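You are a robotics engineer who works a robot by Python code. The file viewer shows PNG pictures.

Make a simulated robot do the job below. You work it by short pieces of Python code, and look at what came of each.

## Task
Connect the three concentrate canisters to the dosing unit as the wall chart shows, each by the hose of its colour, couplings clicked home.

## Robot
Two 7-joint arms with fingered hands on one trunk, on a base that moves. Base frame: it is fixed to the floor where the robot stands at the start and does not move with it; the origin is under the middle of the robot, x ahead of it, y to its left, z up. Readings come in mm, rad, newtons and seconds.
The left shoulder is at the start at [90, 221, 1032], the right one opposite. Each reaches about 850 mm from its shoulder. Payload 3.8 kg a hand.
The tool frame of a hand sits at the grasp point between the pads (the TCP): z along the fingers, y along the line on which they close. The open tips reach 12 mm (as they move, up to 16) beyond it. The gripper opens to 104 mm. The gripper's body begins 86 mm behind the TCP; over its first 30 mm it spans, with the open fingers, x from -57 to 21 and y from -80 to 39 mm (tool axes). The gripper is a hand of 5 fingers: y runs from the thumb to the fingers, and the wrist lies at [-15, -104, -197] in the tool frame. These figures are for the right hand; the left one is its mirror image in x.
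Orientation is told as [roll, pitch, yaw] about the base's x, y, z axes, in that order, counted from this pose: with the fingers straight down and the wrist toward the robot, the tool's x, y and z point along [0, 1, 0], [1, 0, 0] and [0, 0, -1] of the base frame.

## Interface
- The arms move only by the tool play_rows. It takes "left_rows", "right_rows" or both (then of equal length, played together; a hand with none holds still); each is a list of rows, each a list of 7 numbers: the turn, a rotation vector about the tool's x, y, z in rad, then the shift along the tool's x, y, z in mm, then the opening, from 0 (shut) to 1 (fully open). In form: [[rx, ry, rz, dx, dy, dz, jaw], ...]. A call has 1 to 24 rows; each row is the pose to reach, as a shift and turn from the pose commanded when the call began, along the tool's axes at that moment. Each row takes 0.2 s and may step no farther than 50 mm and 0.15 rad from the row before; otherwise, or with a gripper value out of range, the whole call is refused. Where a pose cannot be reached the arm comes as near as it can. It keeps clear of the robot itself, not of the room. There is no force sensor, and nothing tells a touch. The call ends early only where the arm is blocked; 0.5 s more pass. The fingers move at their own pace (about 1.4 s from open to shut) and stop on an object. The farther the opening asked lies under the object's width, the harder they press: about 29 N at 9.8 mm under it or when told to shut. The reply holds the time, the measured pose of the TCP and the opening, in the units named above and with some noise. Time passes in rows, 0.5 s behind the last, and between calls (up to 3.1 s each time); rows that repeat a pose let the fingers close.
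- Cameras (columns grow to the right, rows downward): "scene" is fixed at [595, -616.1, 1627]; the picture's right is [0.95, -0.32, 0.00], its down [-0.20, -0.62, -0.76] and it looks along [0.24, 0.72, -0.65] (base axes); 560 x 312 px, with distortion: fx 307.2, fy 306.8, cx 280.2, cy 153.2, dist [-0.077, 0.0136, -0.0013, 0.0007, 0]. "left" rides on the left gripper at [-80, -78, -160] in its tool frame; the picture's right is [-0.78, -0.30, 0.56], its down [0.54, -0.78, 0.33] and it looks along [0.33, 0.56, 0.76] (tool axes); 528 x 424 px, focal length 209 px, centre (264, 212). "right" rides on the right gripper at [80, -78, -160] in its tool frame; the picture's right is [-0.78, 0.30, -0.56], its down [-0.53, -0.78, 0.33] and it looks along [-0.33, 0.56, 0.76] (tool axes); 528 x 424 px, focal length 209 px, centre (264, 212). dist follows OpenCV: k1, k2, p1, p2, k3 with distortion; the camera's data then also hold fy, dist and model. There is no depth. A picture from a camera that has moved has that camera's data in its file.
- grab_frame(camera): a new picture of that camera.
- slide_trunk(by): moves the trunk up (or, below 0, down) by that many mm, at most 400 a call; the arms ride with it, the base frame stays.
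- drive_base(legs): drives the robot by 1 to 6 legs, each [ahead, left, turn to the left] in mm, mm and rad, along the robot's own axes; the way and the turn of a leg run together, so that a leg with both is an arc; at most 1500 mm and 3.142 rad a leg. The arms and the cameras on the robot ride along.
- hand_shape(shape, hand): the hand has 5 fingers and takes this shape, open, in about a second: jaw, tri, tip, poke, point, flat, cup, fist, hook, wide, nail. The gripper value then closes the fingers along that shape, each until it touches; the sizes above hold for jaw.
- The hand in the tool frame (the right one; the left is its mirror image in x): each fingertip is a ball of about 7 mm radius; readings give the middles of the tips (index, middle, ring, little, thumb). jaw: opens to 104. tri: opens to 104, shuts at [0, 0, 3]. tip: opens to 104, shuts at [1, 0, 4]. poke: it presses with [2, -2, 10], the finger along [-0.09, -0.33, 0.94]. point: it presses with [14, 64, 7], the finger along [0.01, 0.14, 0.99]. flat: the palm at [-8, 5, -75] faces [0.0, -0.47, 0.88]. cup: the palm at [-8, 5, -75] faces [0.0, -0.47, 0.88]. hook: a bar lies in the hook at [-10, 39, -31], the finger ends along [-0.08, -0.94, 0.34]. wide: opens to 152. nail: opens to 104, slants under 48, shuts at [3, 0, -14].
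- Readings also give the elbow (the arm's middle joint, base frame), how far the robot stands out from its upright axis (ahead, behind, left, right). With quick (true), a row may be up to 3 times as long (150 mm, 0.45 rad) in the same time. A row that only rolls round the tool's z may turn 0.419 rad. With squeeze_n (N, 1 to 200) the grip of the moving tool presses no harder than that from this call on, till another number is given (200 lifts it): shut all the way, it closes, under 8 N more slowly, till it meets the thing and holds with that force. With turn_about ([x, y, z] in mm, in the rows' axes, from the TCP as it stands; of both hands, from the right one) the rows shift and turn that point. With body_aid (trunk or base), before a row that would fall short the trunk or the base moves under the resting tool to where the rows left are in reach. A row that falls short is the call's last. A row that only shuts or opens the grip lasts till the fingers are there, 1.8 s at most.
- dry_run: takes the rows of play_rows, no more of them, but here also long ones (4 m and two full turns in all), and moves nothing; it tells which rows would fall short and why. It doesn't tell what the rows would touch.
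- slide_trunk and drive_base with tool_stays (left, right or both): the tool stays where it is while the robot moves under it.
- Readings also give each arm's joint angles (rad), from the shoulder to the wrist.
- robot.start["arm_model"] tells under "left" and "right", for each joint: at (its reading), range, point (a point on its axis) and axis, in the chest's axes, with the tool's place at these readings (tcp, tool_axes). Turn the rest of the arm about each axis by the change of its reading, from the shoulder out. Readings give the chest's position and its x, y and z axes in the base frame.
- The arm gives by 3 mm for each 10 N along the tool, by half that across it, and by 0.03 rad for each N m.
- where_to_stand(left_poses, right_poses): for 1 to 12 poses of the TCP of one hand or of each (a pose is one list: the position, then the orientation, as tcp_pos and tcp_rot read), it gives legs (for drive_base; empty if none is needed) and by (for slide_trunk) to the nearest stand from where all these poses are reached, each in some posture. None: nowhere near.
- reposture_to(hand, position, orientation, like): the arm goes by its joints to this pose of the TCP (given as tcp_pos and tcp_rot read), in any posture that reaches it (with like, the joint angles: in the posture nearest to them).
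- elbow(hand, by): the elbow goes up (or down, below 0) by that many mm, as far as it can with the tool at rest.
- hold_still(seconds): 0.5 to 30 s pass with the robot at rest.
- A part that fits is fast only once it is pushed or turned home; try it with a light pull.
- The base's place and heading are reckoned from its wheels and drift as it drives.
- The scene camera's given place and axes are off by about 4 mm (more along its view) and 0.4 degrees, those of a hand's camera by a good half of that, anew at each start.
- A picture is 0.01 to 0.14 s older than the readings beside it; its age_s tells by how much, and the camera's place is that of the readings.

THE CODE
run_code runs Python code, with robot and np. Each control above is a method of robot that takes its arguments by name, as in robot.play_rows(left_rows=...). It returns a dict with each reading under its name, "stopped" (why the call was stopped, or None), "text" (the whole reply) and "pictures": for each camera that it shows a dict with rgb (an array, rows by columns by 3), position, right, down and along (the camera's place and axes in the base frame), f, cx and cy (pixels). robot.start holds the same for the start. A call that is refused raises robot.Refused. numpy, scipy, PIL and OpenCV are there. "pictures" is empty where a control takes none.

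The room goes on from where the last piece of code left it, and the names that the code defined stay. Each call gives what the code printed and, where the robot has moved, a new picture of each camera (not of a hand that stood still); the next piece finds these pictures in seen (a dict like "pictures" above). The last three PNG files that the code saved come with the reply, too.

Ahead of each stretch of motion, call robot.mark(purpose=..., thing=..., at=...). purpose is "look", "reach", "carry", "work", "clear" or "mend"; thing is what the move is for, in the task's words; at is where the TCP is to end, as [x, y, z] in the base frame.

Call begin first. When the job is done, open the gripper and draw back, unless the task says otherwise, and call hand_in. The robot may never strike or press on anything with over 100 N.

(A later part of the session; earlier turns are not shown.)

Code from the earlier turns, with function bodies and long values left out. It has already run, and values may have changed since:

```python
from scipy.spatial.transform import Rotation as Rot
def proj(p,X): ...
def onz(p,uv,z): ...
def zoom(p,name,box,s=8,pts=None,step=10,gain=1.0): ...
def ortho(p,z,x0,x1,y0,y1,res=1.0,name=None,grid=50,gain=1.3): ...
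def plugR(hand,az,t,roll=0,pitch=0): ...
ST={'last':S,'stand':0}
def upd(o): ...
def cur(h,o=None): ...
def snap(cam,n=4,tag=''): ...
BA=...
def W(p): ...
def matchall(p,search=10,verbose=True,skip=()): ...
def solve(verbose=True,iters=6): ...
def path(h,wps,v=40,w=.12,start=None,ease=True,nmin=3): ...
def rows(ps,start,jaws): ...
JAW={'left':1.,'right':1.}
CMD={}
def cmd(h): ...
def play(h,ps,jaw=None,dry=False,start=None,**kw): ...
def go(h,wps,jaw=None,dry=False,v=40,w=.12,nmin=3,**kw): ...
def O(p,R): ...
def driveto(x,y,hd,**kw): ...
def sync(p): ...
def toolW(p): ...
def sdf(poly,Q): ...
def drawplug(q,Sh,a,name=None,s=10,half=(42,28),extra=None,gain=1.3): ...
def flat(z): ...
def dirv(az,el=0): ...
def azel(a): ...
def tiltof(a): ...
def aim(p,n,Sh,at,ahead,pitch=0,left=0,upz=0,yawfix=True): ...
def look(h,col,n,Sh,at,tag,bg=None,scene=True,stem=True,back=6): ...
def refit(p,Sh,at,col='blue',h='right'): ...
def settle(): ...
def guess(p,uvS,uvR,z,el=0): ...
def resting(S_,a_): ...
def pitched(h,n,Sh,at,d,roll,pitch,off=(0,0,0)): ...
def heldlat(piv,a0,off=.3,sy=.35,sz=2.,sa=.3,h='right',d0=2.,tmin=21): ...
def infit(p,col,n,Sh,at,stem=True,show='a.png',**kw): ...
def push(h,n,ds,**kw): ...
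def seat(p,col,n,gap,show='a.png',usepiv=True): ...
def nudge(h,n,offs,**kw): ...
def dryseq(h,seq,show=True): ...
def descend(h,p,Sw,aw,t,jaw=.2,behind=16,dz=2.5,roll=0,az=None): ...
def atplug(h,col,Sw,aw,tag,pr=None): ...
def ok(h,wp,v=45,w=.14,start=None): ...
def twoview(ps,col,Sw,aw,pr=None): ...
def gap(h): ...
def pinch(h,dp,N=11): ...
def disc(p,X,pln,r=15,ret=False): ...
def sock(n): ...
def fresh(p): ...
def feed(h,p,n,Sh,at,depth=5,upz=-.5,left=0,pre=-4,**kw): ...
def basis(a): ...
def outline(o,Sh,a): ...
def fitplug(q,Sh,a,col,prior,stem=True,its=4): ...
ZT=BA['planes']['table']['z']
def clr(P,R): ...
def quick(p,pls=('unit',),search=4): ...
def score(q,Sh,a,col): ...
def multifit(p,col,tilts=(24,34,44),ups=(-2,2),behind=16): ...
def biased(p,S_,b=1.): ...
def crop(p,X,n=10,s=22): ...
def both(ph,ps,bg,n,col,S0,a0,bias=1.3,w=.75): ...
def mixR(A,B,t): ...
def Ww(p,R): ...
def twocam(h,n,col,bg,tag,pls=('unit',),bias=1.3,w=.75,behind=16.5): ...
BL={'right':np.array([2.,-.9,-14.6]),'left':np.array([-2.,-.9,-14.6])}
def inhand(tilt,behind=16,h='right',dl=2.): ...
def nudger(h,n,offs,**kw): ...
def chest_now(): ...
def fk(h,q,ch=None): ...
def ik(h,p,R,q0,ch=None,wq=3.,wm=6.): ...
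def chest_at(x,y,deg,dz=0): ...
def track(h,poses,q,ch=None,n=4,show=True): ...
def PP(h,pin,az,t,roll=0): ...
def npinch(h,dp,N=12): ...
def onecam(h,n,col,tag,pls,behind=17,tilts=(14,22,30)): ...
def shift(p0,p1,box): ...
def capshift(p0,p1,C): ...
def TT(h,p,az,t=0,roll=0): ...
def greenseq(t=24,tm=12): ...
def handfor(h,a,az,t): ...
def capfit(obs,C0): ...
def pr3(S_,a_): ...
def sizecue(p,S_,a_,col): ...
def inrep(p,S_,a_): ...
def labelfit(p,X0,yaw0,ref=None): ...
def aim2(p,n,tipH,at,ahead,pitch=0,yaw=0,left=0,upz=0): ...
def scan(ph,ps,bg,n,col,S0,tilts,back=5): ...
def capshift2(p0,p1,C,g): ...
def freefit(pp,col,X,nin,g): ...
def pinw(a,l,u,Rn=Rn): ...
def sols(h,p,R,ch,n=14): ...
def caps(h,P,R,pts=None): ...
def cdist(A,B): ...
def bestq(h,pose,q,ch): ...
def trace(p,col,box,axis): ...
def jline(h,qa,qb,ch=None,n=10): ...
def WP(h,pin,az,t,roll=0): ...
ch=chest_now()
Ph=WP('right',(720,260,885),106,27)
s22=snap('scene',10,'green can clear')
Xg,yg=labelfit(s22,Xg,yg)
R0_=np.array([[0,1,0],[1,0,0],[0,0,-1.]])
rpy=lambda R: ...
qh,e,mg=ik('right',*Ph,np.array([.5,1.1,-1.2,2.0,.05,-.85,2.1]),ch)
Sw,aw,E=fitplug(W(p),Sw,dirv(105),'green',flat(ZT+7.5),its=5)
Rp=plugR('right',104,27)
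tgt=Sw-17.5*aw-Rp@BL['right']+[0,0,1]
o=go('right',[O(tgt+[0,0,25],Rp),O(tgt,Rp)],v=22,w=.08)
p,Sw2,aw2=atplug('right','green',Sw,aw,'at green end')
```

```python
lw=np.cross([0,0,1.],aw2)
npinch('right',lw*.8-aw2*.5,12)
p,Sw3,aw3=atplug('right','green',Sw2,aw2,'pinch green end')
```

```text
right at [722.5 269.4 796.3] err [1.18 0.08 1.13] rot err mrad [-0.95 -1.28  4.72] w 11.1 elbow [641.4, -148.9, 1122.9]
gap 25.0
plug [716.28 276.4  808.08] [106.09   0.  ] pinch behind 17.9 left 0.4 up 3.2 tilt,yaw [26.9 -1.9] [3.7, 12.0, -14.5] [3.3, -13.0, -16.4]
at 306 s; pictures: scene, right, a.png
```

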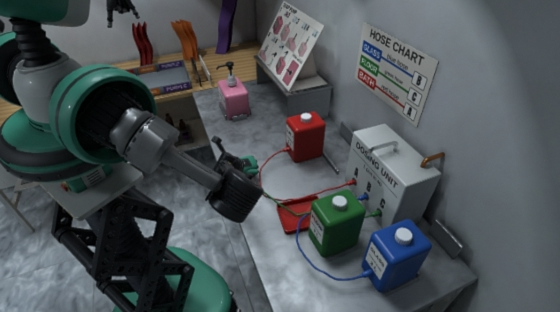

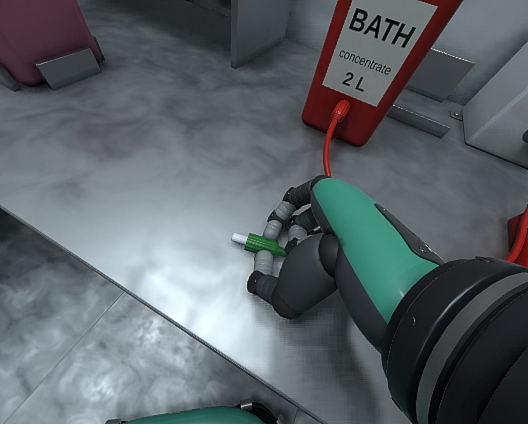

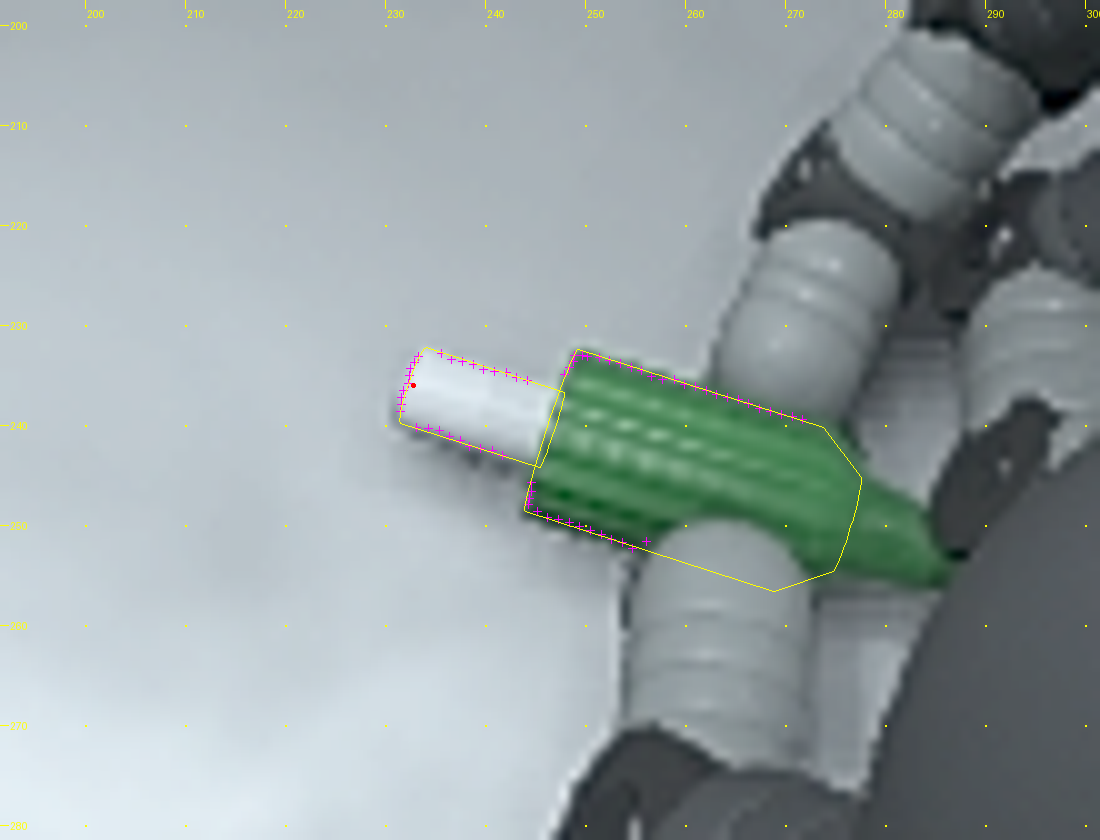

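```python
robot.mark(purpose='carry',thing='green hose coupling to the green canister',at=[835,-146,837])
st=cmd('right')
ps=[(st[0]+[0,0,z],st[1]) for z in(3,9,17)]
ps+=path('right',[WP('right',(703,232,872),120,24)],v=22,w=.09,start=ps[-1])
o=play('right',ps)
p=snap('right',3,'lift green end');s=snap('scene',3)
qn=np.array(o['right_joint angles']);print(qn,o['right_fingertips'])
zoom(p,'a.png',(215,205,305,280),s=11,gain=1.3);zoom(s,'b.png',(215,130,345,250),s=8,gain=1.3)
ch=chest_now();Pm=WP('right',(640,10,890),212,23)
for q0 in([.3,1.45,-.95,1.9,-1.,1.05,1.7],[.6,1.35,-1.3,1.9,-1.,1.05,1.7]):
    qm,e,mg=ik('right',*Pm,np.array(q0),ch);print(qm.round(2),e,mg.round(2));jline('right',qn,qm,ch,8)
```

```text
right at [702.  242.  859.1] err [-0.73 -0.57  1.25] rot err mrad [ 4.21 -1.01 -0.72] w 11.0 elbow [657.3, -186.6, 1177.8]
[ 0.61  1.15 -1.35  2.03  0.15 -0.64  1.74] [[3.7, 12.0, -14.5], [-8.7, -2.3, -57.9], [-25.2, -4.1, -65.8], [-36.9, -5.0, -69.9], [3.3, -13.0, -16.4]]
[ 0.29  1.47 -0.97  1.85 -1.05  1.08  1.77] 9.003404446813135e-05 [1.44 1.1  1.6  0.66 1.82 0.93 1.23]
0.0 pinch [704. 237. 874.] plug azel [120.   4.] roll 0 cam [ 630.  208. 1038.] wrist [ 659.  107. 1034.] elbow [ 657. -187. 1183.]
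0.1 pinch [710. 246. 893.] plug azel [130.   7.] roll 8 cam [ 630.  186. 1045.] wrist [ 674.   92. 1032.] elbow [ 653. -197. 1189.]
0.2 pinch [707. 246. 908.] plug azel [141.   7.] roll 15 cam [ 628.  160. 1048.] wrist [ 689.   76. 1031.] elbow [ 650. -206. 1196.]
0.4 pinch [696. 236. 916.] plug azel [152.   5.] roll 19 cam [ 627.  129. 1047.] wrist [ 704.   59. 1031.] elbow [ 646. -215. 1204.]
0.5 pinch [680. 215. 917.] plug azel [164.   2.] roll 21 cam [ 627.   94. 1043.] wrist [ 718.   42. 1032.] elbow [ 643. -223. 1213.]
0.6 pinch [664. 182. 912.] plug azel [177.  -1.] roll 19 cam [ 632.   57. 1040.] wrist [ 732.   25. 1035.] elbow [ 640. -230. 1222.]
0.8 pinch [650. 137. 902.] plug azel [-171.   -2.] roll 15 cam [ 641.   18. 1040.] wrist [ 746.    8. 1039.] elbow [ 637. -236. 1231.]
0.9 pinch [642.  81. 894.] plug azel [-159.   -1.] roll 8 cam [ 654.  -21. 1044.] wrist [ 759.   -8. 1045.] elbow [ 635. -242. 1241.]
1.0 pinch [643.  16. 890.] plug azel [-148.    3.] roll 0 cam [ 671.  -57. 1054.] wrist [ 772.  -25. 1051.] elbow [ 633. -247. 1252.]
[ 0.6   1.48 -1.3   1.85 -1.01  1.05  1.76] 4.7764632596467206e-05 [1.75 1.09 1.27 0.66 1.85 0.95 1.25]
0.0 pinch [704. 237. 874.] plug azel [120.   4.] roll 0 cam [ 630.  208. 1038.] wrist [ 659.  107. 1034.] elbow [ 657. -187. 1183.]
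0.1 pinch [710. 246. 892.] plug azel [130.   6.] roll 8 cam [ 629.  187. 1045.] wrist [ 675.   92. 1032.] elbow [ 656. -195. 1192.]
0.2 pinch [706. 246. 906.] plug azel [141.   6.] roll 14 cam [ 627.  161. 1047.] wrist [ 690.   77. 1032.] elbow [ 654. -203. 1201.]
0.4 pinch [695. 236. 914.] plug azel [153.   4.] roll 18 cam [ 626.  131. 1046.] wrist [ 705.   62. 1032.] elbow [ 652. -210. 1210.]
0.5 pinch [679. 214. 915.] plug azel [165.   1.] roll 20 cam [ 627.   96. 1043.] wrist [ 719.   46. 1034.] elbow [ 650. -218. 1220.]
0.6 pinch [663. 181. 909.] plug azel [178.  -1.] roll 18 cam [ 632.   59. 1040.] wrist [ 733.   29. 1037.] elbow [ 648. -224. 1229.]
0.8 pinch [651. 136. 901.] plug azel [-170.   -2.] roll 14 cam [ 641.   20. 1040.] wrist [ 747.   11. 1041.] elbow [ 645. -231. 1239.]
0.9 pinch [643.  81. 893.] plug azel [-158.   -1.] roll 7 cam [ 655.  -20. 1044.] wrist [ 759.   -6. 1045.] elbow [ 642. -237. 1249.]
1.0 pinch [643.  16. 890.] plug azel [-148.    3.] roll 0 cam [ 671.  -57. 1054.] wrist [ 772.  -25. 1051.] elbow [ 638. -243. 1259.]
at 308 s; pictures: scene, right, a.png, b.png
```

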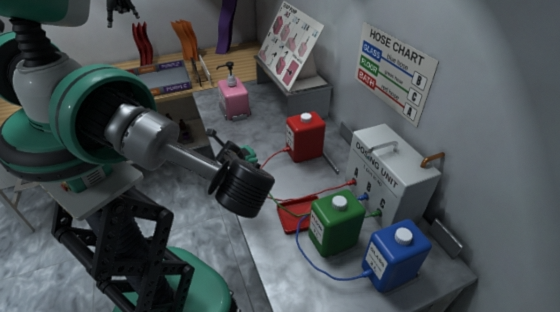

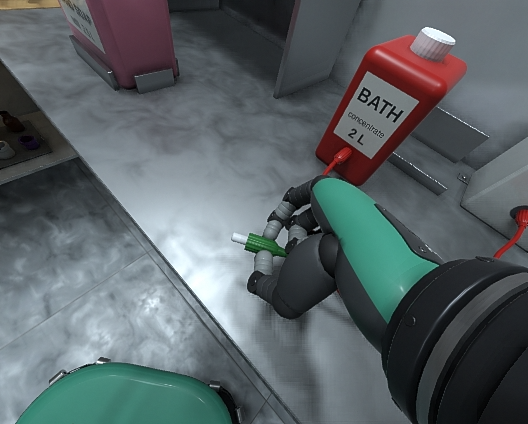

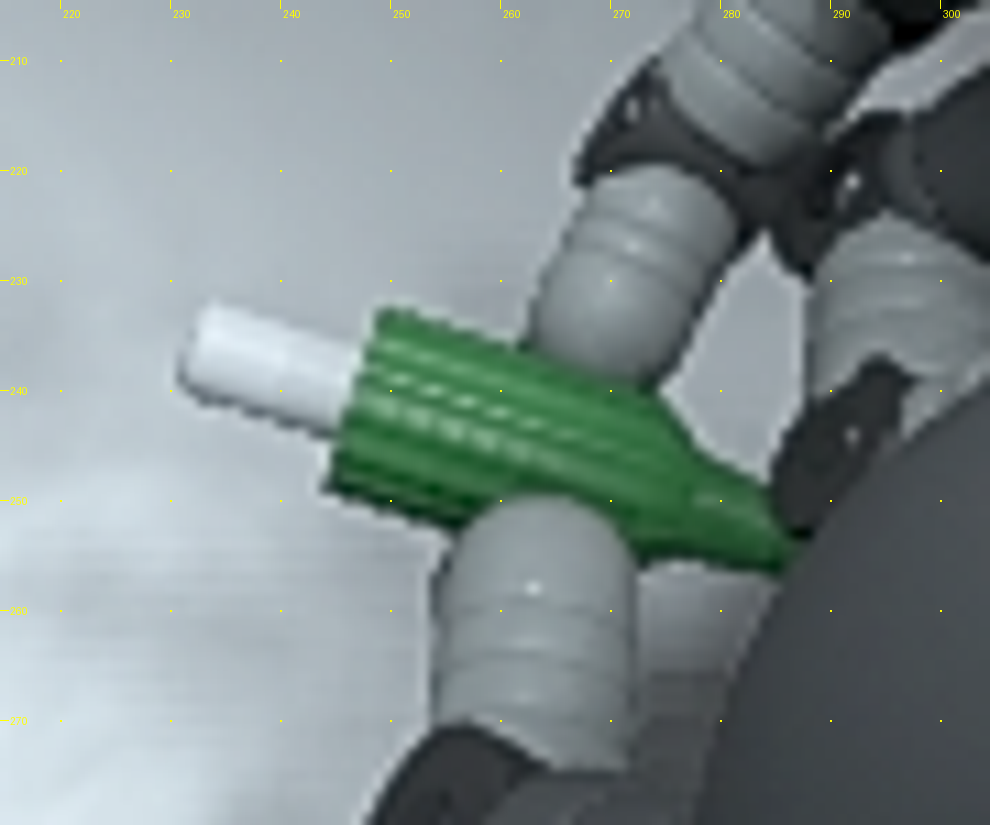

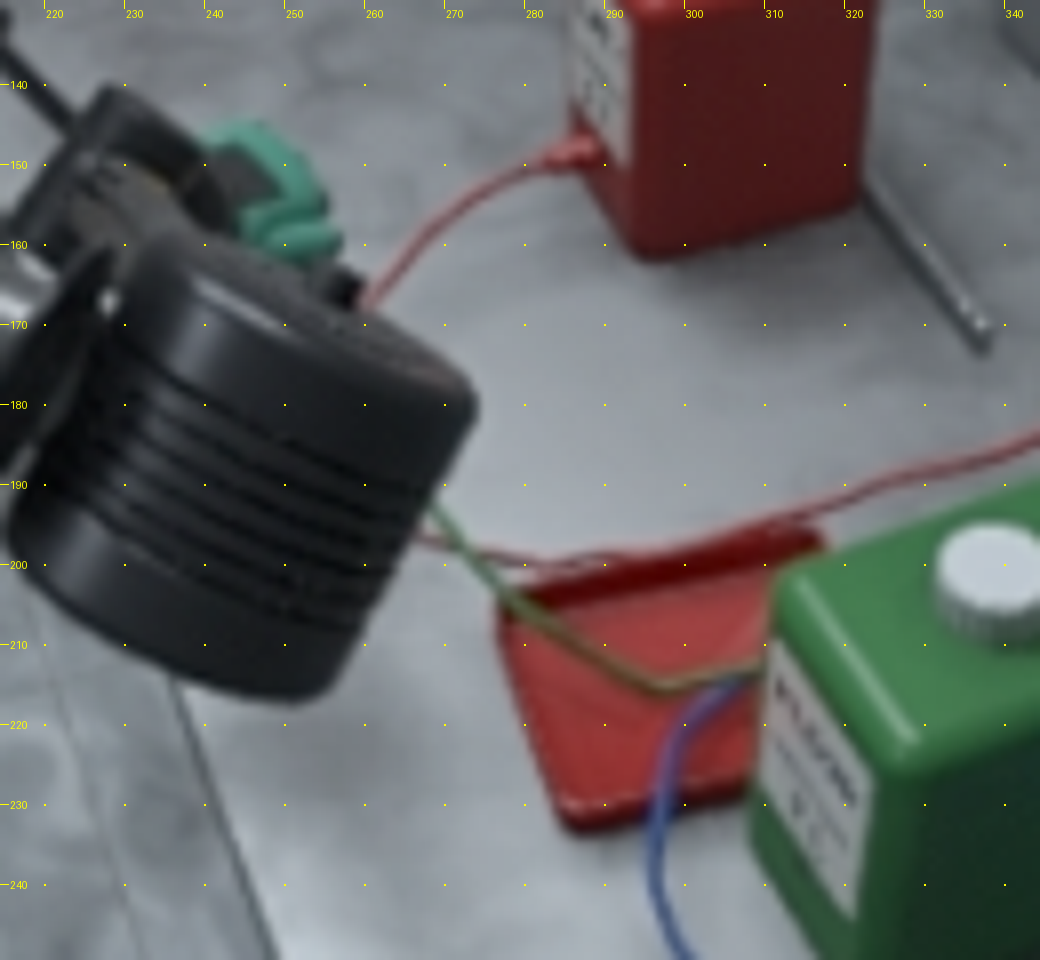

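```python
qm,e,mg=ik('right',*Pm,np.array([.45,1.45,-1.15,1.87,-1.,1.05,1.75]),ch);print(qm.round(2),e)
o=upd(robot.reposture_to(hand='right',position=[float(x) for x in Pm[0]],orientation=[float(x) for x in rpy(Pm[1])],like=[float(x) for x in qm]));CMD.clear()
print(o['stopped'],o['time_s'],o['right_joint angles'],o['right_fingertips'],o['right_tcp_pos'])
p=snap('right',3,'flip green end');s=snap('scene',3)
zoom(p,'a.png',(215,205,305,280),s=11,gain=1.3);zoom(s,'b.png',(215,150,345,270),s=8,gain=1.3)
```

```text
[ 0.46  1.47 -1.15  1.85 -1.03  1.06  1.76] 2.5976030365925113e-05
Traceback (most recent call last):
  File "code201", line 2, in <module>
    o=upd(robot.reposture_to(hand='right',position=[float(x) for x in Pm[0]],orientation=[float(x) for x in rpy(Pm[1])],like=[float(x) for x in qm]));CMD.clear()
          ~~~~~~~~~~~~~~~~~~^^^^^^^^^^^^^^^^^^^^^^^^^^^^^^^^^^^^^^^^^^^^^^^^^^^^^^^^^^^^^^^^^^^^^^^^^^^^^^^^^^^^^^^^^^^^^^^^^^^^^^^^^^^^^^^^^^^^^^^^
Refused: it found no way there; nothing moved
at 308 s; pictures: scene
```

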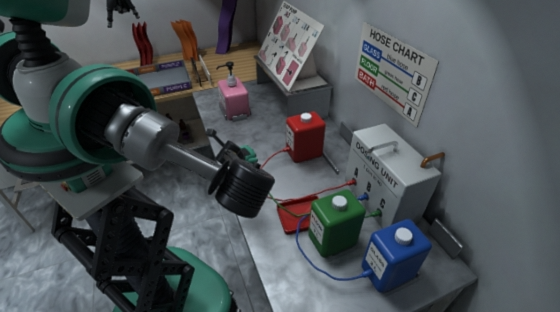

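```python
rest=[WP('right',(650,-90,890),245,24),WP('right',(700,-165,885),290,24),WP('right',(755,-175,878),335,25),WP('right',(805,-150,860),364,25),WP('right',(835,-147,851),364,25)]
def full(h,wp,v,w):
    ps=path(h,wp,v,w,start=cmd(h));k=np.unique(np.linspace(0,len(ps)-1,min(len(ps),24)).round().astype(int))
    return robot.dry_run(**{h+'_rows':rows([ps[i] for i in k],cmd(h),[JAW[h]]*len(k))})
for ro in(0,10,20,28):
    wp=[WP('right',(695,225,890),142,23,.7*ro),WP('right',(675,190,895),165,22,ro),WP('right',(652,110,892),190,22,.7*ro),WP('right',(640,10,890),212,23)]+rest
    o=full('right',wp,80,.2);print(ro,o['text'][:400].replace('\n',' | '))
print(o.keys())
```

```text
0 every row is in reach | right fingertips at the last pose, as now bent (base frame): [[843.0, -153.0, 852.0], [811.0, -141.0, 886.0], [793.0, -140.0, 887.0], [781.0, -140.0, 885.0], [839.0, -128.0, 853.0]]
10 right hand would fall short: row 17 (row 17: the arm would meet the robot's body; short by 0.0 mm and 0.052 rad; another posture of the arm reaches the last pose; with body_aid the robot looks for a place from which the rows are in reach) | right fingertips at the last pose, as now bent (base frame): [[843.0, -153.0, 852.0], [811.0, -141.0, 886.0], [793.0, -140.0, 887.0], [781.0, -140.0, 885.0], [83
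20 every row is in reach | right fingertips at the last pose, as now bent (base frame): [[843.0, -153.0, 852.0], [811.0, -141.0, 886.0], [793.0, -140.0, 887.0], [781.0, -140.0, 885.0], [839.0, -128.0, 853.0]]
28 every row is in reach | right fingertips at the last pose, as now bent (base frame): [[843.0, -153.0, 852.0], [811.0, -141.0, 886.0], [793.0, -140.0, 887.0], [781.0, -140.0, 885.0], [839.0, -128.0, 853.0]]
dict_keys(['stopped', 'text', 'every row is in reach', 'right fingertips at the last pose, as now bent (base frame)', 'pictures'])
at 308 s; pictures: scene
```

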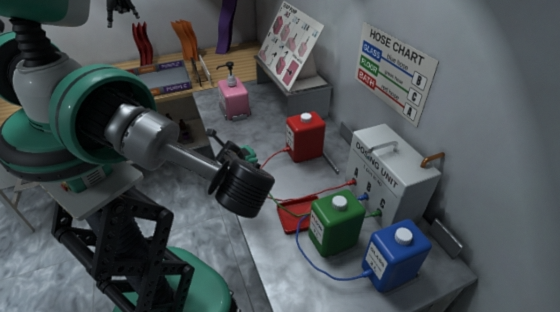

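```python
P0m,R0m,_=fk('right',qn,ch);c0=cmd('right')
def jposes(qb,n):
    out=[]
    for t in np.arange(1,n+1)/n:
        P,R,_=fk('right',qn+(qb-qn)*t,ch);out.append((P+(c0[0]-P0m),c0[1]@R0m.T@R if False else (c0[1]@R0m.T)@R))
    return out
over=[WP('right',(650,-90,890),250,24),WP('right',(700,-165,885),290,24),WP('right',(755,-175,878),330,25),WP('right',(805,-150,860),365,25),WP('right',(835,-147,851),385,25),WP('right',(835,-147,851),405,25),WP('right',(835,-147,851),425,25),WP('right',(835,-147,851),445,25)]
def dr(ps):
    t=robot.dry_run(right_rows=rows(ps,cmd('right'),[JAW['right']]*len(ps)))['text'].split('\n')[0];print(len(ps),t[:170])
for q0 in([.6,1.35,-1.3,1.9,-1.,1.05,1.7],[.3,1.45,-.95,1.9,-1.,1.05,1.7],[.9,1.35,-1.65,1.9,-1.,1.05,1.7]):
    qm,e,mg=ik('right',*Pm,np.array(q0),ch);dr(jposes(qm,16)+over)
for ro in(10,0,-10,-15,-20,-25):
    wp=[WP('right',(700,235,900),142,26,.75*ro),WP('right',(678,205,905),165,23,ro),WP('right',(652,125,897),190,20,.7*ro),WP('right',(640,10,890),212,23)]
    ps=path('right',wp,30,.12,start=c0);k=np.linspace(0,len(ps)-1,16).round().astype(int);print(ro,end=' ');dr([ps[i] for i in k]+over)
```

```text
24 every row is in reach
24 every row is in reach
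24 every row is in reach
10 24 every row is in reach
0 24 every row is in reach
-10 24 every row is in reach
-15 24 every row is in reach
-20 24 every row is in reach
-25 24 every row is in reach
at 308 s; pictures: scene
```

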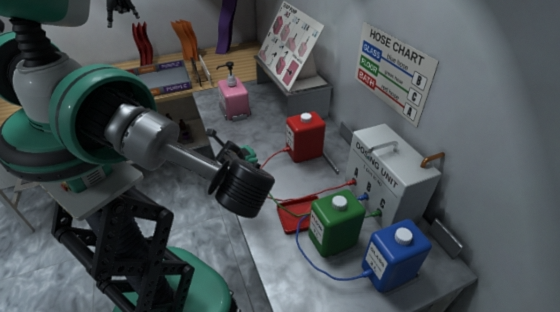

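```python
ro=-15
wp=[WP('right',(700,232,895),142,26,.75*ro),WP('right',(678,200,900),165,23,ro),WP('right',(652,120,895),190,21,.7*ro),WP('right',(640,10,890),215,23),WP('right',(648,-75,890),243,24)]
ps=path('right',wp,30,.115,start=c0);print(len(ps))
k=np.linspace(0,len(ps)-1,min(24,len(ps))).round().astype(int);dr([ps[i] for i in k])
o=play('right',ps)
print(o['stopped'],o['time_s'],o['right_joint angles'],o['right_fingertips'])
p=snap('right',3,'flip green end');s=snap('scene',3)
zoom(p,'a.png',(215,205,305,280),s=11,gain=1.3);zoom(s,'b.png',(215,150,345,270),s=8,gain=1.3)
```

```text
22
22 every row is in reach
right at [648.2 -73.1 875.9] err [-0.38 -1.01  0.05] rot err mrad [1.23 2.74 5.52] w 10.5 elbow [648.3, -235.1, 1272.0]
None 313.0 [1.382, 1.478, -2.119, 1.812, -1.159, 1.34, 1.37] [[3.7, 12.0, -14.5], [-8.7, -2.3, -57.9], [-25.2, -4.1, -65.8], [-36.9, -5.0, -69.9], [3.2, -13.4, -15.0]]
at 313 s; pictures: scene, right, a.png, b.png
```

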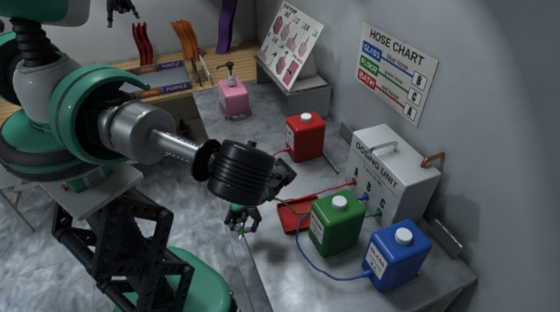

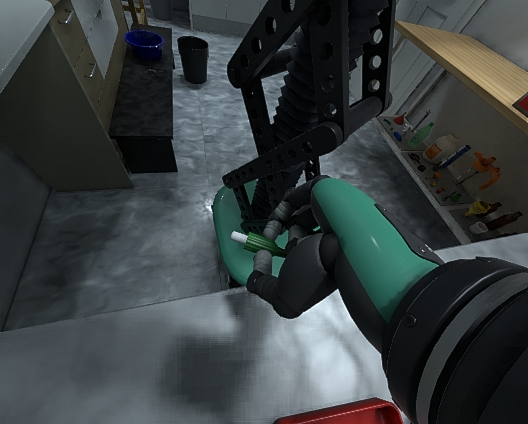

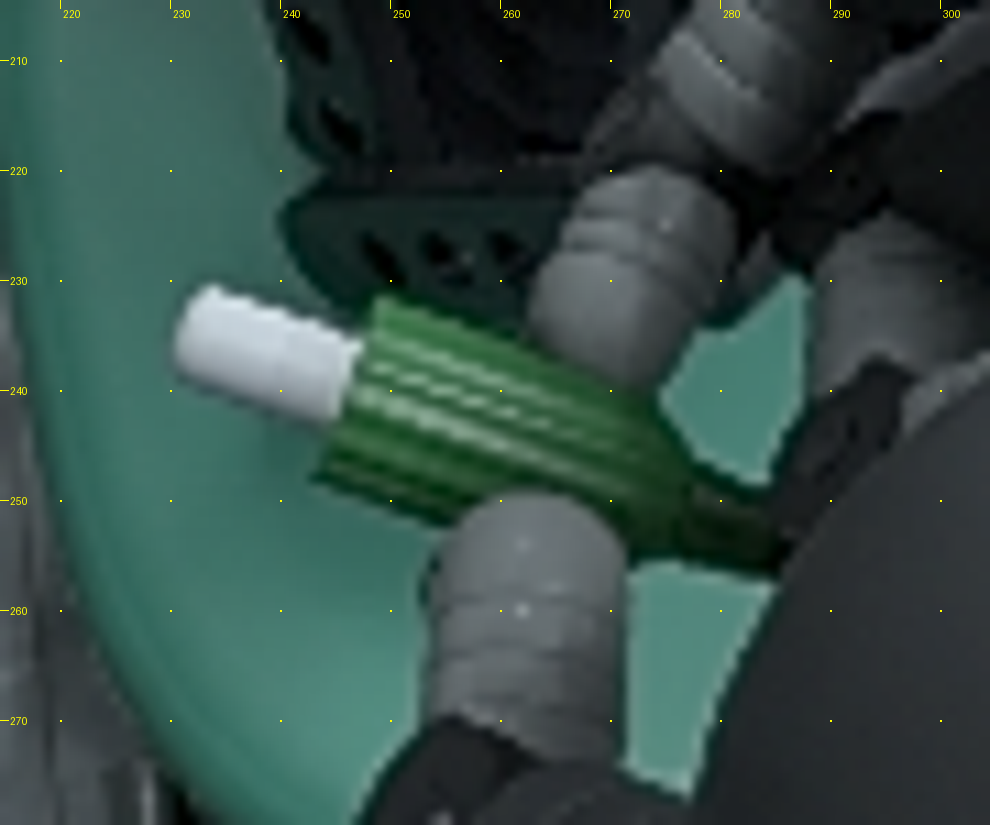

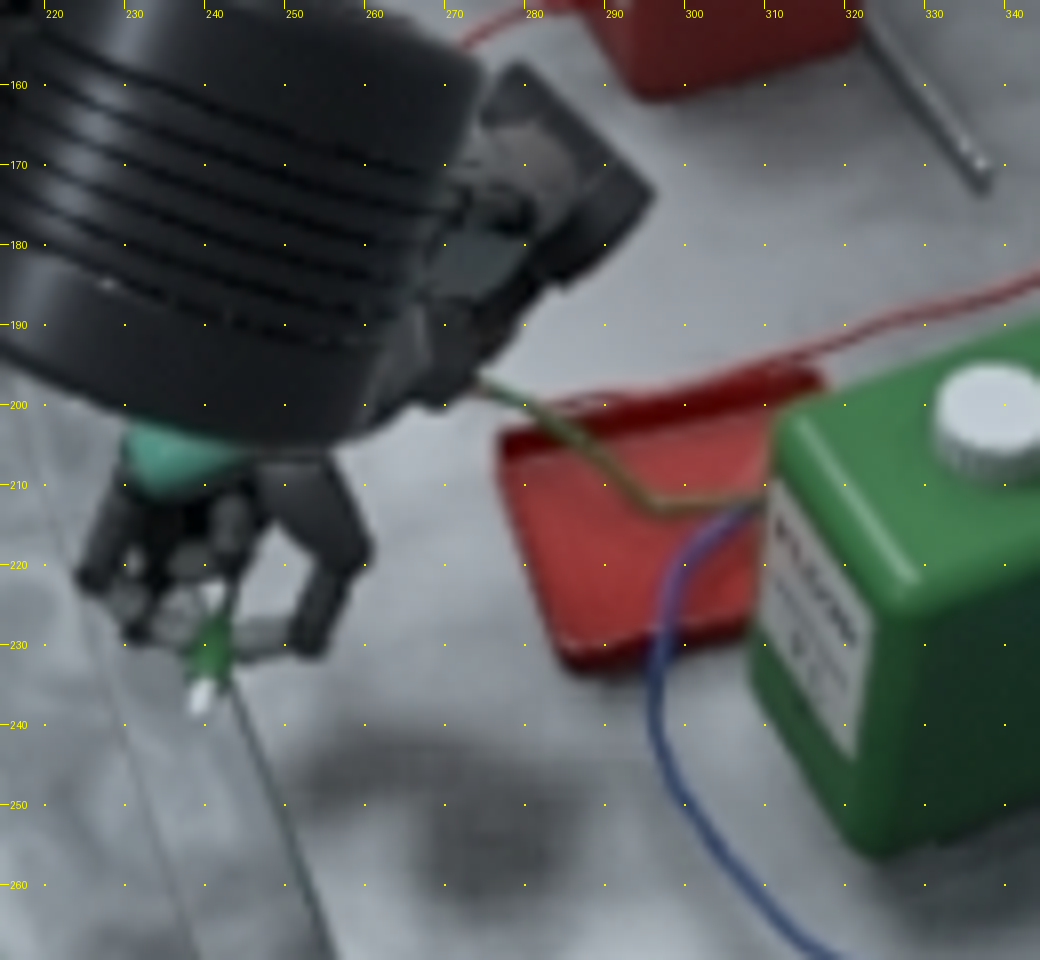

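```python
q=W(p)
for uv in((125,175),(178,170),(173,135),(133,187),(205,82),(50,190)): print(uv,onz(q,uv,0).round())
for uv in((213,215),(225,270),(235,287),(222,187)): print('base',uv,onz(q,uv,200).round())
ortho(q,0,-700,800,-900,500,res=1.5,name='b.png',grid=100,gain=1.8)
```

```text
(125, 175) [-213. -604.    0.]
(178, 170) [-258. -316.    0.]
(173, 135) [-586. -364.    0.]
(133, 187) [-124. -550.    0.]
(205, 82) [-1329.  -137.     0.]
(50, 190) [-105. -932.    0.]
base (213, 215) [ 200. -115.  200.]
base (225, 270) [462. -76. 200.]
base (235, 287) [534. -42. 200.]
base (222, 187) [ 36. -65. 200.]
at 313 s; pictures: b.png
```

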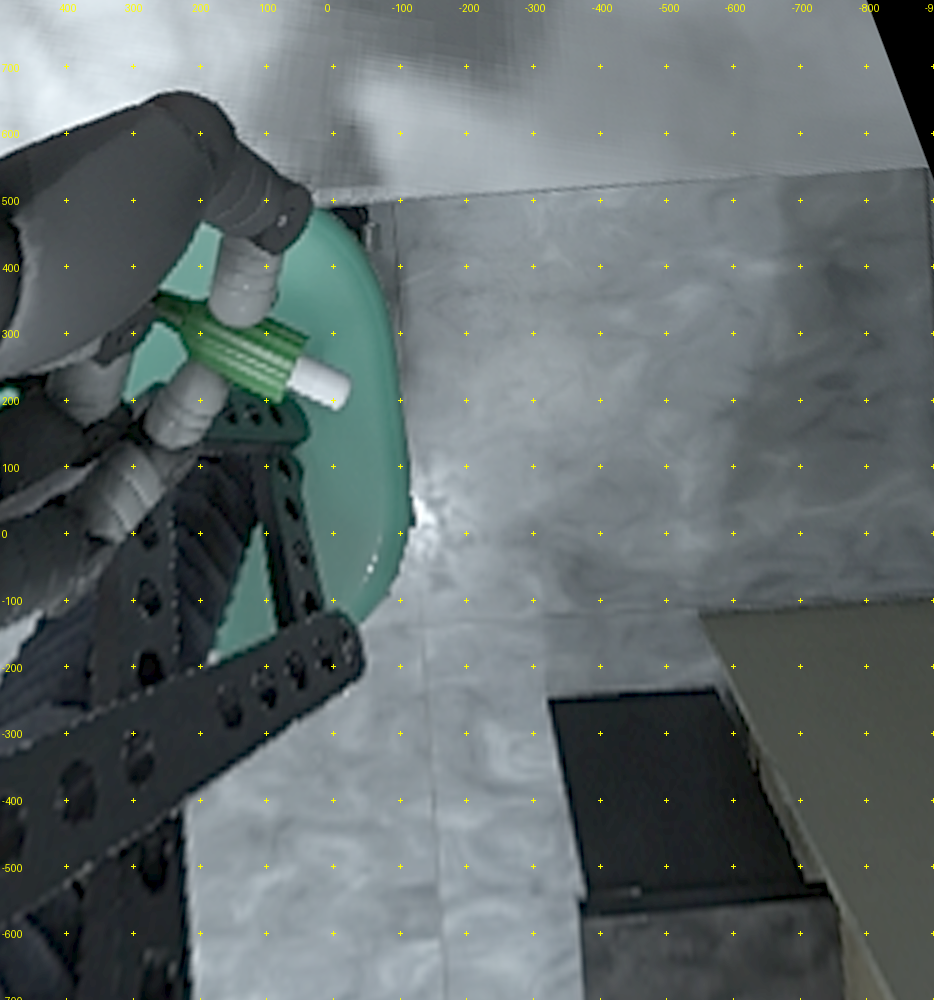

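```python
sc,S_,a_=multifit(p,'green',tilts=(16,24,32),ups=(-2,2),behind=17.5);print(S_,a_,tiltof(a_))
wp=[WP('right',(690,-155,888),285,25),WP('right',(745,-172,884),330,26),WP('right',(780,-160,878),355,27)]
print(ok('right',wp,v=30,w=.13))
o=go('right',wp,v=30,w=.13)
print(o['stopped'],o['time_s'],o['right_joint angles'],o['right_fingertips'])
p=snap('right',3,'before greensock');s=snap('scene',3)
zoom(p,'a.png',(150,160,330,330),s=6,gain=1.4);zoom(s,'b.png',(235,170,355,280),s=9,gain=1.3)
```

```text
scores [(np.float64(13.4), 19), (np.float64(13.4), 19), (np.float64(13.4), 19), (np.float64(13.4), 19), (np.float64(13.4), 19), (np.float64(13.4), 19)]
[20.64 -1.19 -6.49] [ 0.94 -0.04  0.33] (np.float64(19.078252867937348), np.float64(-2.2515360710775703))
17 every row is in reach
True
right at [ 788.4 -153.5  865.7] err [-0.18  0.66  1.62] rot err mrad [ 2.85 -2.   -4.06] w 10.3 elbow [630.5, -253.8, 1274.9]
None 317.0 [1.241, 1.567, -2.138, 2.058, -2.566, 1.468, 0.253] [[3.8, 10.4, -14.2], [-8.7, -2.3, -57.9], [-25.2, -4.1, -65.8], [-36.9, -5.0, -69.9], [3.8, -12.8, -15.2]]
at 317 s; pictures: scene, right, a.png, b.png
```

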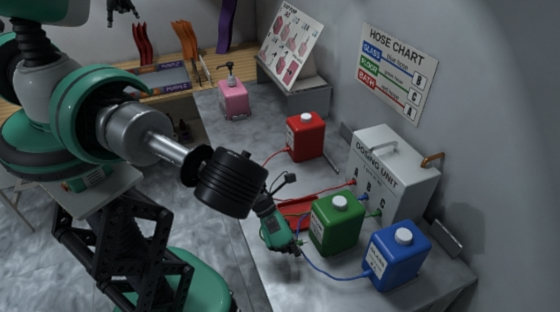

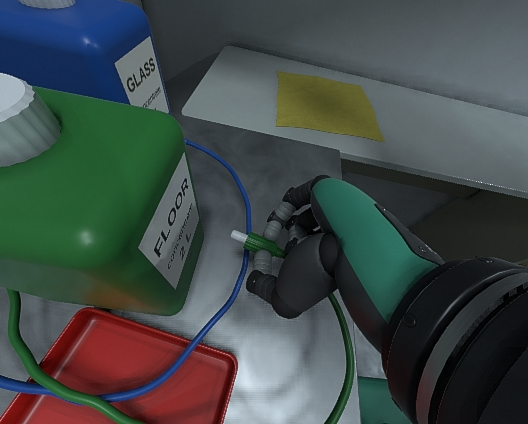

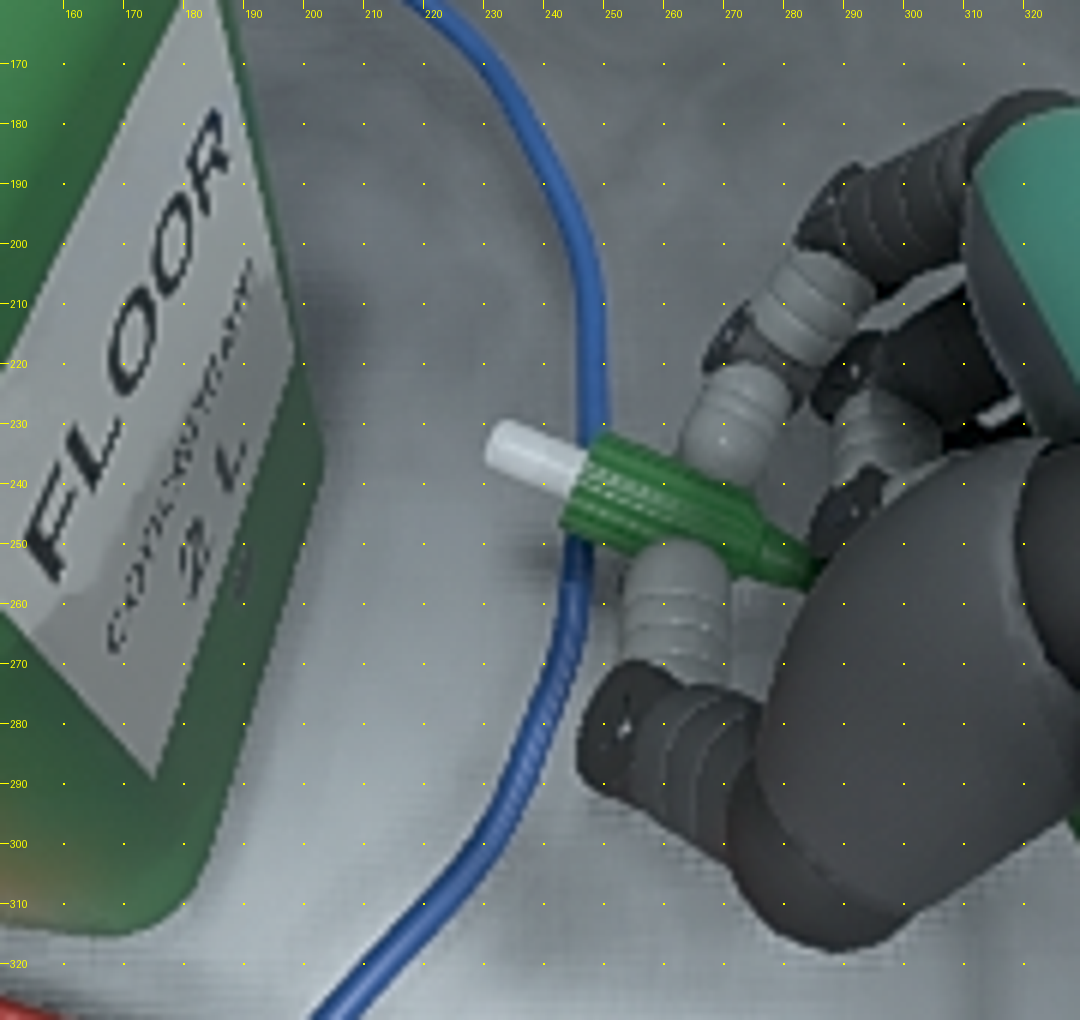

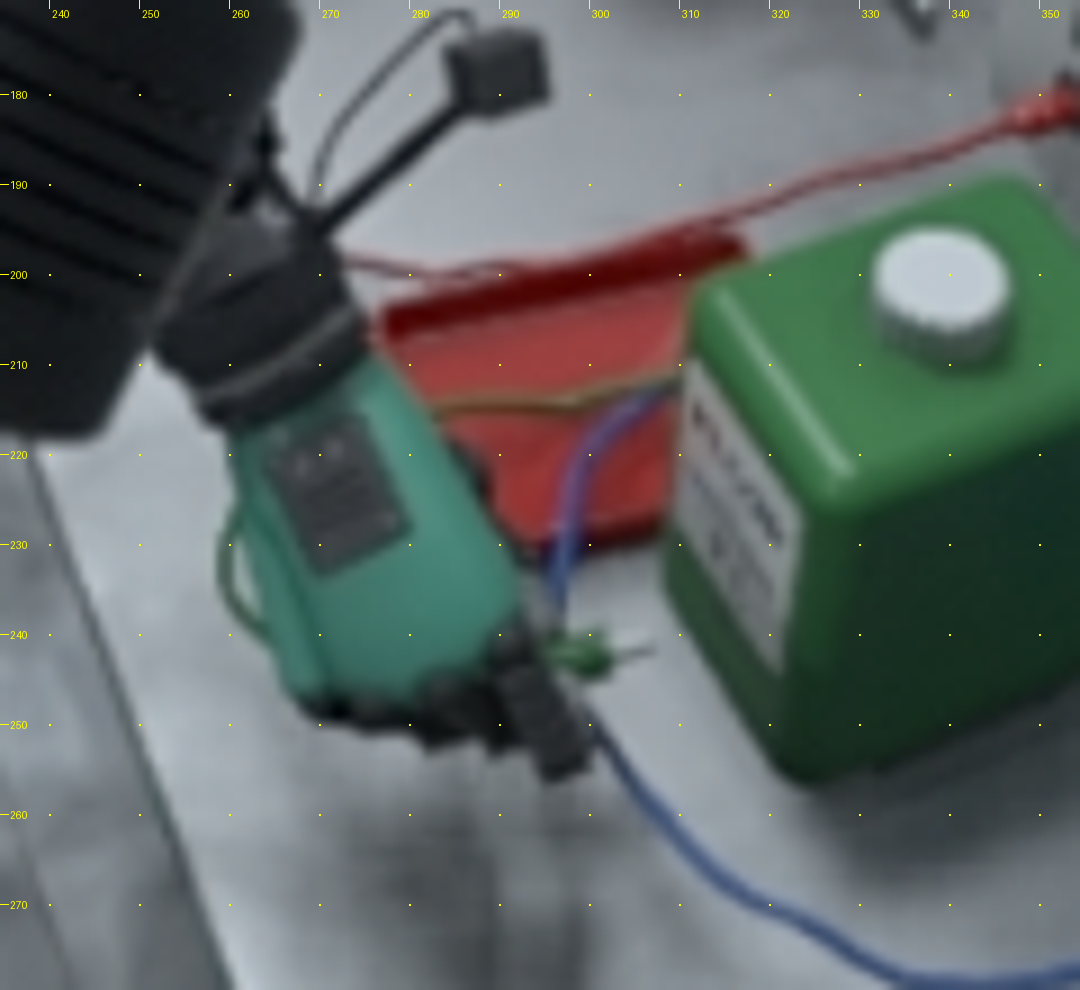

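```python
r23=p;matchall(p,6,False,skip=('red',));solve(False,iters=3)
Xl,yl=labelfit(p,Xg,yg);print('hand cam label',Xl,yl,'socket by eye',onz(W(p),(190.2,254.5),850.2))
robot.mark(purpose='reach',thing='green canister cap, to steady it',at=[913,-138,983])
o=driveto(325,-85,0,tool_stays='right')
print(o['stopped'],o['time_s'],o['right_joint angles'],o['right_fingertips'],o['right_tcp_pos'],o['left_tcp_pos'],o['left_joint angles'])
```

```text
label [-0.39 -0.51 -0.27] 0.8962277126748831
hand cam label [ 848.33 -145.89  850.2 ] 6.381090958061879 socket by eye [ 848.66 -146.54  850.2 ]
leg [ -33.59 -216.25] -0.656
left [752.3, 285.8, 1287.1] [-0.002, -0.006, -0.011] w 98.4 elbow [355.1, 417.9, 1378.1] q [0.22, 1.808, 0.232, 1.965, 1.686, -1.276, 0.456]
right [787.9, -162.2, 864.1] [0.467, 0.001, -1.658] w 10.3 elbow [606.6, -325.8, 1186.3] q [1.229, 0.157, -1.927, 1.389, -2.337, 1.759, 0.099]
base [322.3, -87.5, -0.007] chest [298.9, -85.8, 1298.9] [0.9997, -0.0079, -0.0213] out [493.0, 335.0, 575.0, 334.0] t 323.1
None 323.1 [1.229, 0.157, -1.927, 1.389, -2.337, 1.759, 0.099] [[4.0, 11.6, -13.8], [-8.7, -2.3, -57.9], [-25.2, -4.1, -65.8], [-36.9, -5.0, -69.9], [2.9, -12.8, -14.6]] [787.9, -162.2, 864.1] [752.3, 285.8, 1287.1] [0.22, 1.808, 0.232, 1.965, 1.686, -1.276, 0.456]
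at 323 s; pictures: scene, right, left
```

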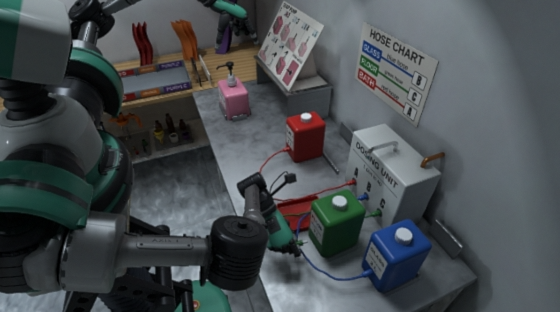

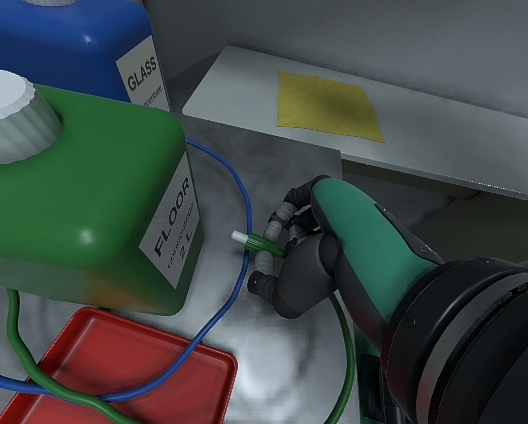

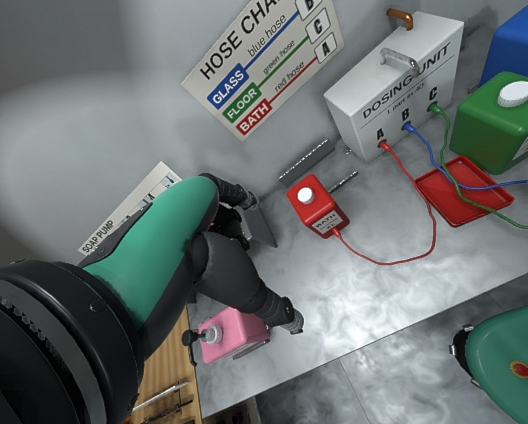

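```python
r24=snap('right',4,'stand3');l24=snap('left',4,'stand3');s24=snap('scene',6,'stand3')
matchall(l24,12,True);matchall(r24,14,True,skip=('red',));solve(True,iters=5);print(BA['stand'])
print(toolW(r23)[0],toolW(r24)[0])
```

```text
223 left stand3 {'unit': 11, 'red': 2, 'wall': 5, 'table': 7}
222 right stand3 {}
('m', 'left') [-0.26 -1.66  0.12 -2.61  2.81 -5.29] +- [0.92 0.83 0.75 1.53 1.36 1.41]
('m', 'right') [-0.33 -0.35 -4.15  0.91  0.71 -1.83] +- [0.27 0.33 0.4  0.7  0.7  0.73]
('m', 'scene') [-3.73 -1.55  3.05  2.8  -5.93  0.55] +- [1.84 1.88 1.15 1.51 1.65 1.74]
('s', 1) [-2.47 -0.82  2.6 ] +- [0.6  0.66 1.78]
('s', 2) [-2.82 -7.92 -6.98] +- [0.6  0.6  1.58]
('s', 3) [-3.64 -0.1   1.15] +- [1.22 1.15 2.97]
('p', 'unit') [3.76, 13.12] +- [0.11, 0.68]
('p', 'red') [2.29, 7.3] +- [0.45, 0.75]
('p', 'table') [800.59] +- [0.56]
('p', 'wall') [3.8, 5.88] +- [0.27, 1.28]
0 scene start 32 med px 0.09 [0. 0. 0. 0. 0. 0.]
1 right start 32 med px 0.06 [ 0.15  0.06  0.19  1.74 -0.77  0.23]
2 left start 40 med px 0.08 [-0.01 -0.06 -0.02 -0.76  0.7  -0.41]
3 scene up 26 med px 0.08 [0. 0. 0. 0. 0. 0.]
4 left up 45 med px 0.09 [ 0.1  -0.02  0.05 -0.49 -0.08  1.16]
5 right up 34 med px 0.08 [-0.16 -0.08  0.    1.31  1.07 -0.34]
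6 scene st1 30 med px 0.09 [0. 0. 0. 0. 0. 0.]
7 left st1 26 med px 0.11 [-0.03 -0.06 -0.04  0.06  0.53  0.27]
8 right st1 14 med px 0.06 [-0.07 -0.32 -0.18  0.14  0.12 -0.68]
9 right can 3 med px 0.09 [-0.2   0.8  -0.82  0.42  0.58  1.37]
11 right gripped 3 med px 0.12 [ 0.38 -0.28 -0.01  0.33 -1.91 -1.6 ]
12 right lift 4 med px 0.10 [-0.61  0.38 -0.27  0.98  1.59  1.28]
14 right cap 4 med px 0.10 [-0.24 -0.43  0.39  0.3   0.73 -0.24]
16 right cap 4 med px 0.11 [-0.22 -0.11  0.35  0.61  0.73  0.19]
17 right caplift 4 med px 0.10 [ 0.99  0.02  0.27 -0.01 -1.76 -0.84]
26 right st2 17 med px 0.09 [-0.63  0.04  0.02  1.12  1.74  0.34]
27 left st2 8 med px 0.07 [-0.02  0.1  -0.03  0.76  0.34  0.66]
29 right hover blue 17 med px 0.11 [ 0.16 -0.57  0.29  0.56 -1.15 -1.15]
30 right at blue 20 med px 0.10 [ 0.49  0.34  0.07  0.1  -0.58  0.88]
31 right pinch blue 21 med px 0.10 [ 0.22  0.29 -0.18  0.49 -0.15  0.42]
32 right lifted blue 16 med px 0.10 [ 0.   -0.11  0.24  1.53 -0.62 -0.38]
33 right before B 6 med px 0.14 [ 0.64 -0.64 -0.23 -0.13  0.42 -0.84]
35 right after drop 6 med px 0.13 [ 0.59 -0.56 -0.22 -0.36  0.44 -0.66]
38 right regrip blue 5 med px 0.16 [ 0.77 -1.32  0.28  0.97  0.29 -0.32]
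39 right pinch blue2 5 med px 0.10 [ 0.75 -1.38  0.22  1.1   0.55 -0.34]
40 right before B 7 med px 0.12 [-0.22  0.44 -0.14  0.85  0.98  0.24]
42 right at B 6 med px 0.06 [-0.58  0.76 -0.52 -0.51  0.56 -0.3 ]
44 right askew 6 med px 0.07 [-0.57  0.73 -0.52 -0.69  0.46 -0.3 ]
46 right laid down 5 med px 0.19 [-0.26  0.85 -0.1  -0.31  0.57  0.05]
48 right regrip blue3 4 med px 0.18 [-0.42 -0.22  0.85  0.48 -1.05  0.11]
50 right before B 7 med px 0.12 [ 0.36 -0.11 -0.77 -0.29  1.15 -1.03]
53 right in B 4 med px 0.07 [-0.12 -0.25 -0.12  0.67  0.21 -0.92]
55 right pushed B 4 med px 0.15 [-0.41  0.54  0.61 -0.29  0.01  0.44]
57 right pushed B2 6 med px 0.14 [-0.01 -0.63  0.52 -0.53 -0.05  0.72]
58 right pull B 6 med px 0.18 [-0.27 -0.19 -0.23 -1.61 -0.47  0.18]
59 right pull B 4 med px 0.30 [-0.78  0.54  0.83 -0.08 -0.17  1.16]
61 right B clear 5 med px 0.10 [ 0.74  1.32 -0.09  0.25  0.    0.45]
66 right before C 2 med px 0.12 [-0.3  -0.81 -0.63 -0.45  0.3  -0.13]
74 right before C 5 med px 0.09 [ 0.43  0.27 -0.19  0.88  0.26 -0.22]
80 right hover green3 2 med px 0.35 [ 0.27  1.18  0.41 -0.3  -0.38  0.78]
81 right at green3 1 med px 0.07 [ 0.19 -0.29  0.18  0.21 -0.09 -0.36]
101 right before A 10 med px 0.08 [ 1.26  0.43  0.82 -1.22  0.76  0.65]
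105 right red fell 1 med px 0.09 [-0.67  0.04 -0.74 -0.5  -1.08  0.39]
106 right hover red2 1 med px 0.21 [-1.1   0.04 -0.53 -0.48 -0.33  0.97]
107 right at red2 5 med px 0.24 [-0.15 -0.19 -0.04 -1.51 -0.25 -0.44]
111 right at A 2 med px 0.11 [ 0.45 -0.28  1.23  0.01  0.42  0.03]
117 right regrip A 10 med px 0.14 [-0.13 -0.58 -0.06 -0.43  0.06 -0.14]
119 right nail 11 med px 0.09 [-0.11 -0.36  0.73  1.14  2.04  0.05]
121 right at red3 5 med px 0.15 [-0.08  0.12 -0.91  0.41  0.72 -0.96]
134 right hover red end 18 med px 0.13 [-0.36  0.23 -0.33  0.75  1.14 -0.07]
136 right at red end 18 med px 0.09 [-0.09  0.04 -0.19  1.23  0.27 -0.69]
138 right before redsock 3 med px 0.10 [-0.27 -0.01 -0.18 -0.87  0.96  0.99]
161 right can back 2 med px 0.06 [-0.26  0.21 -0.14  0.12  0.95  0.69]
162 right above can 5 med px 0.09 [ 0.49  0.09  0.23 -0.12 -0.91 -0.43]
211 right on way 5 med px 0.13 [ 0.06  0.06  0.11  0.87 -0.4  -0.16]
213 right hover green end 21 med px 0.07 [-0.23 -0.14 -0.22  0.06  0.69 -0.03]
214 right at green end 25 med px 0.15 [-0.12 -0.09 -0.04 -0.19 -0.87 -0.75]
215 right pinch green end 26 med px 0.13 [ 0.28  0.04 -0.24  0.36  0.67 -0.18]
223 left stand3 25 med px 0.11 [-0.   -0.    0.1  -0.98 -0.01 -0.01]
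{1: array([-2.47, -0.82,  0.  ]), 2: array([-2.82, -7.92, -0.01]), 3: array([-3.64, -0.1 ,  0.  ])}
[ 785.35 -162.47  864.97] [ 784.94 -161.98  863.93]
at 323 s; pictures: none, as the robot has not moved
```

```python
Xl,yl=labelfit(r24,np.array([848.4,-146,850.2]),6.4);GS=(Xl,dirv(yl));print(GS)
sc,S_,a_=multifit(r24,'green',tilts=(16,24,32),ups=(-2,2),behind=17.5);print(S_,a_,tiltof(a_))
F=scan(r24,s24,s22,GS,'green',S_,(14,19,24,29),back=2)
```

```text
label [-1.1   1.14  0.24] 0.9272050410260315
(array([ 847.3 , -144.86,  850.2 ]), array([0.99, 0.12, 0.  ]))
scores [(np.float64(14.4), 14), (np.float64(13.3), 17), (np.float64(13.2), 17), (np.float64(13.2), 17), (np.float64(13.2), 17), (np.float64(13.2), 17)]
[20.2  -1.29 -7.02] [ 0.97 -0.05  0.25] (np.float64(14.320805451105352), np.float64(-2.868731885119902))
tilt [14.  -2.9] score 13.2 behind 16.7 above 3.0
tip: ahead -37.79 left -13.27 up 31.58 axis az,el off [-8.61 12.69]
scene fit: toward camera -2.65 mm, rms 12.1 [13.7 12.7 12.2 12.1 12.3 12.9 13.8]
tip: ahead -37.75 left -14.43 up 29.20 axis az,el off [-8.61 12.69]
tilt [19.  -0.5] score 13.2 behind 17.3 above 3.0
tip: ahead -37.25 left -14.60 up 29.08 axis az,el off [-11.01   7.7 ]
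scene fit: toward camera -0.84 mm, rms 10.8 [12.6 11.6 11.  10.8 10.9 11.6 12.8]
tip: ahead -37.24 left -14.97 up 28.33 axis az,el off [-11.01   7.7 ]
tilt [24.   1.8] score 13.6 behind 17.6 above 2.9
tip: ahead -37.21 left -15.82 up 26.55 axis az,el off [-13.3    2.71]
scene fit: toward camera 0.90 mm, rms 10.0 [12.1 11.  10.3 10.  10.3 11.4 13. ]
tip: ahead -37.23 left -15.43 up 27.36 axis az,el off [-13.3    2.71]
tilt [29.  4.] score 13.0 behind 17.4 above 2.8
tip: ahead -37.90 left -16.88 up 23.96 axis az,el off [-15.52  -2.29]
scene fit: toward camera 2.16 mm, rms 11.0 [13.7 12.4 11.5 11.  11.1 12.2 13.4]
tip: ahead -37.92 left -15.94 up 25.90 axis az,el off [-15.52  -2.29]
at 323 s; pictures: a.png
```

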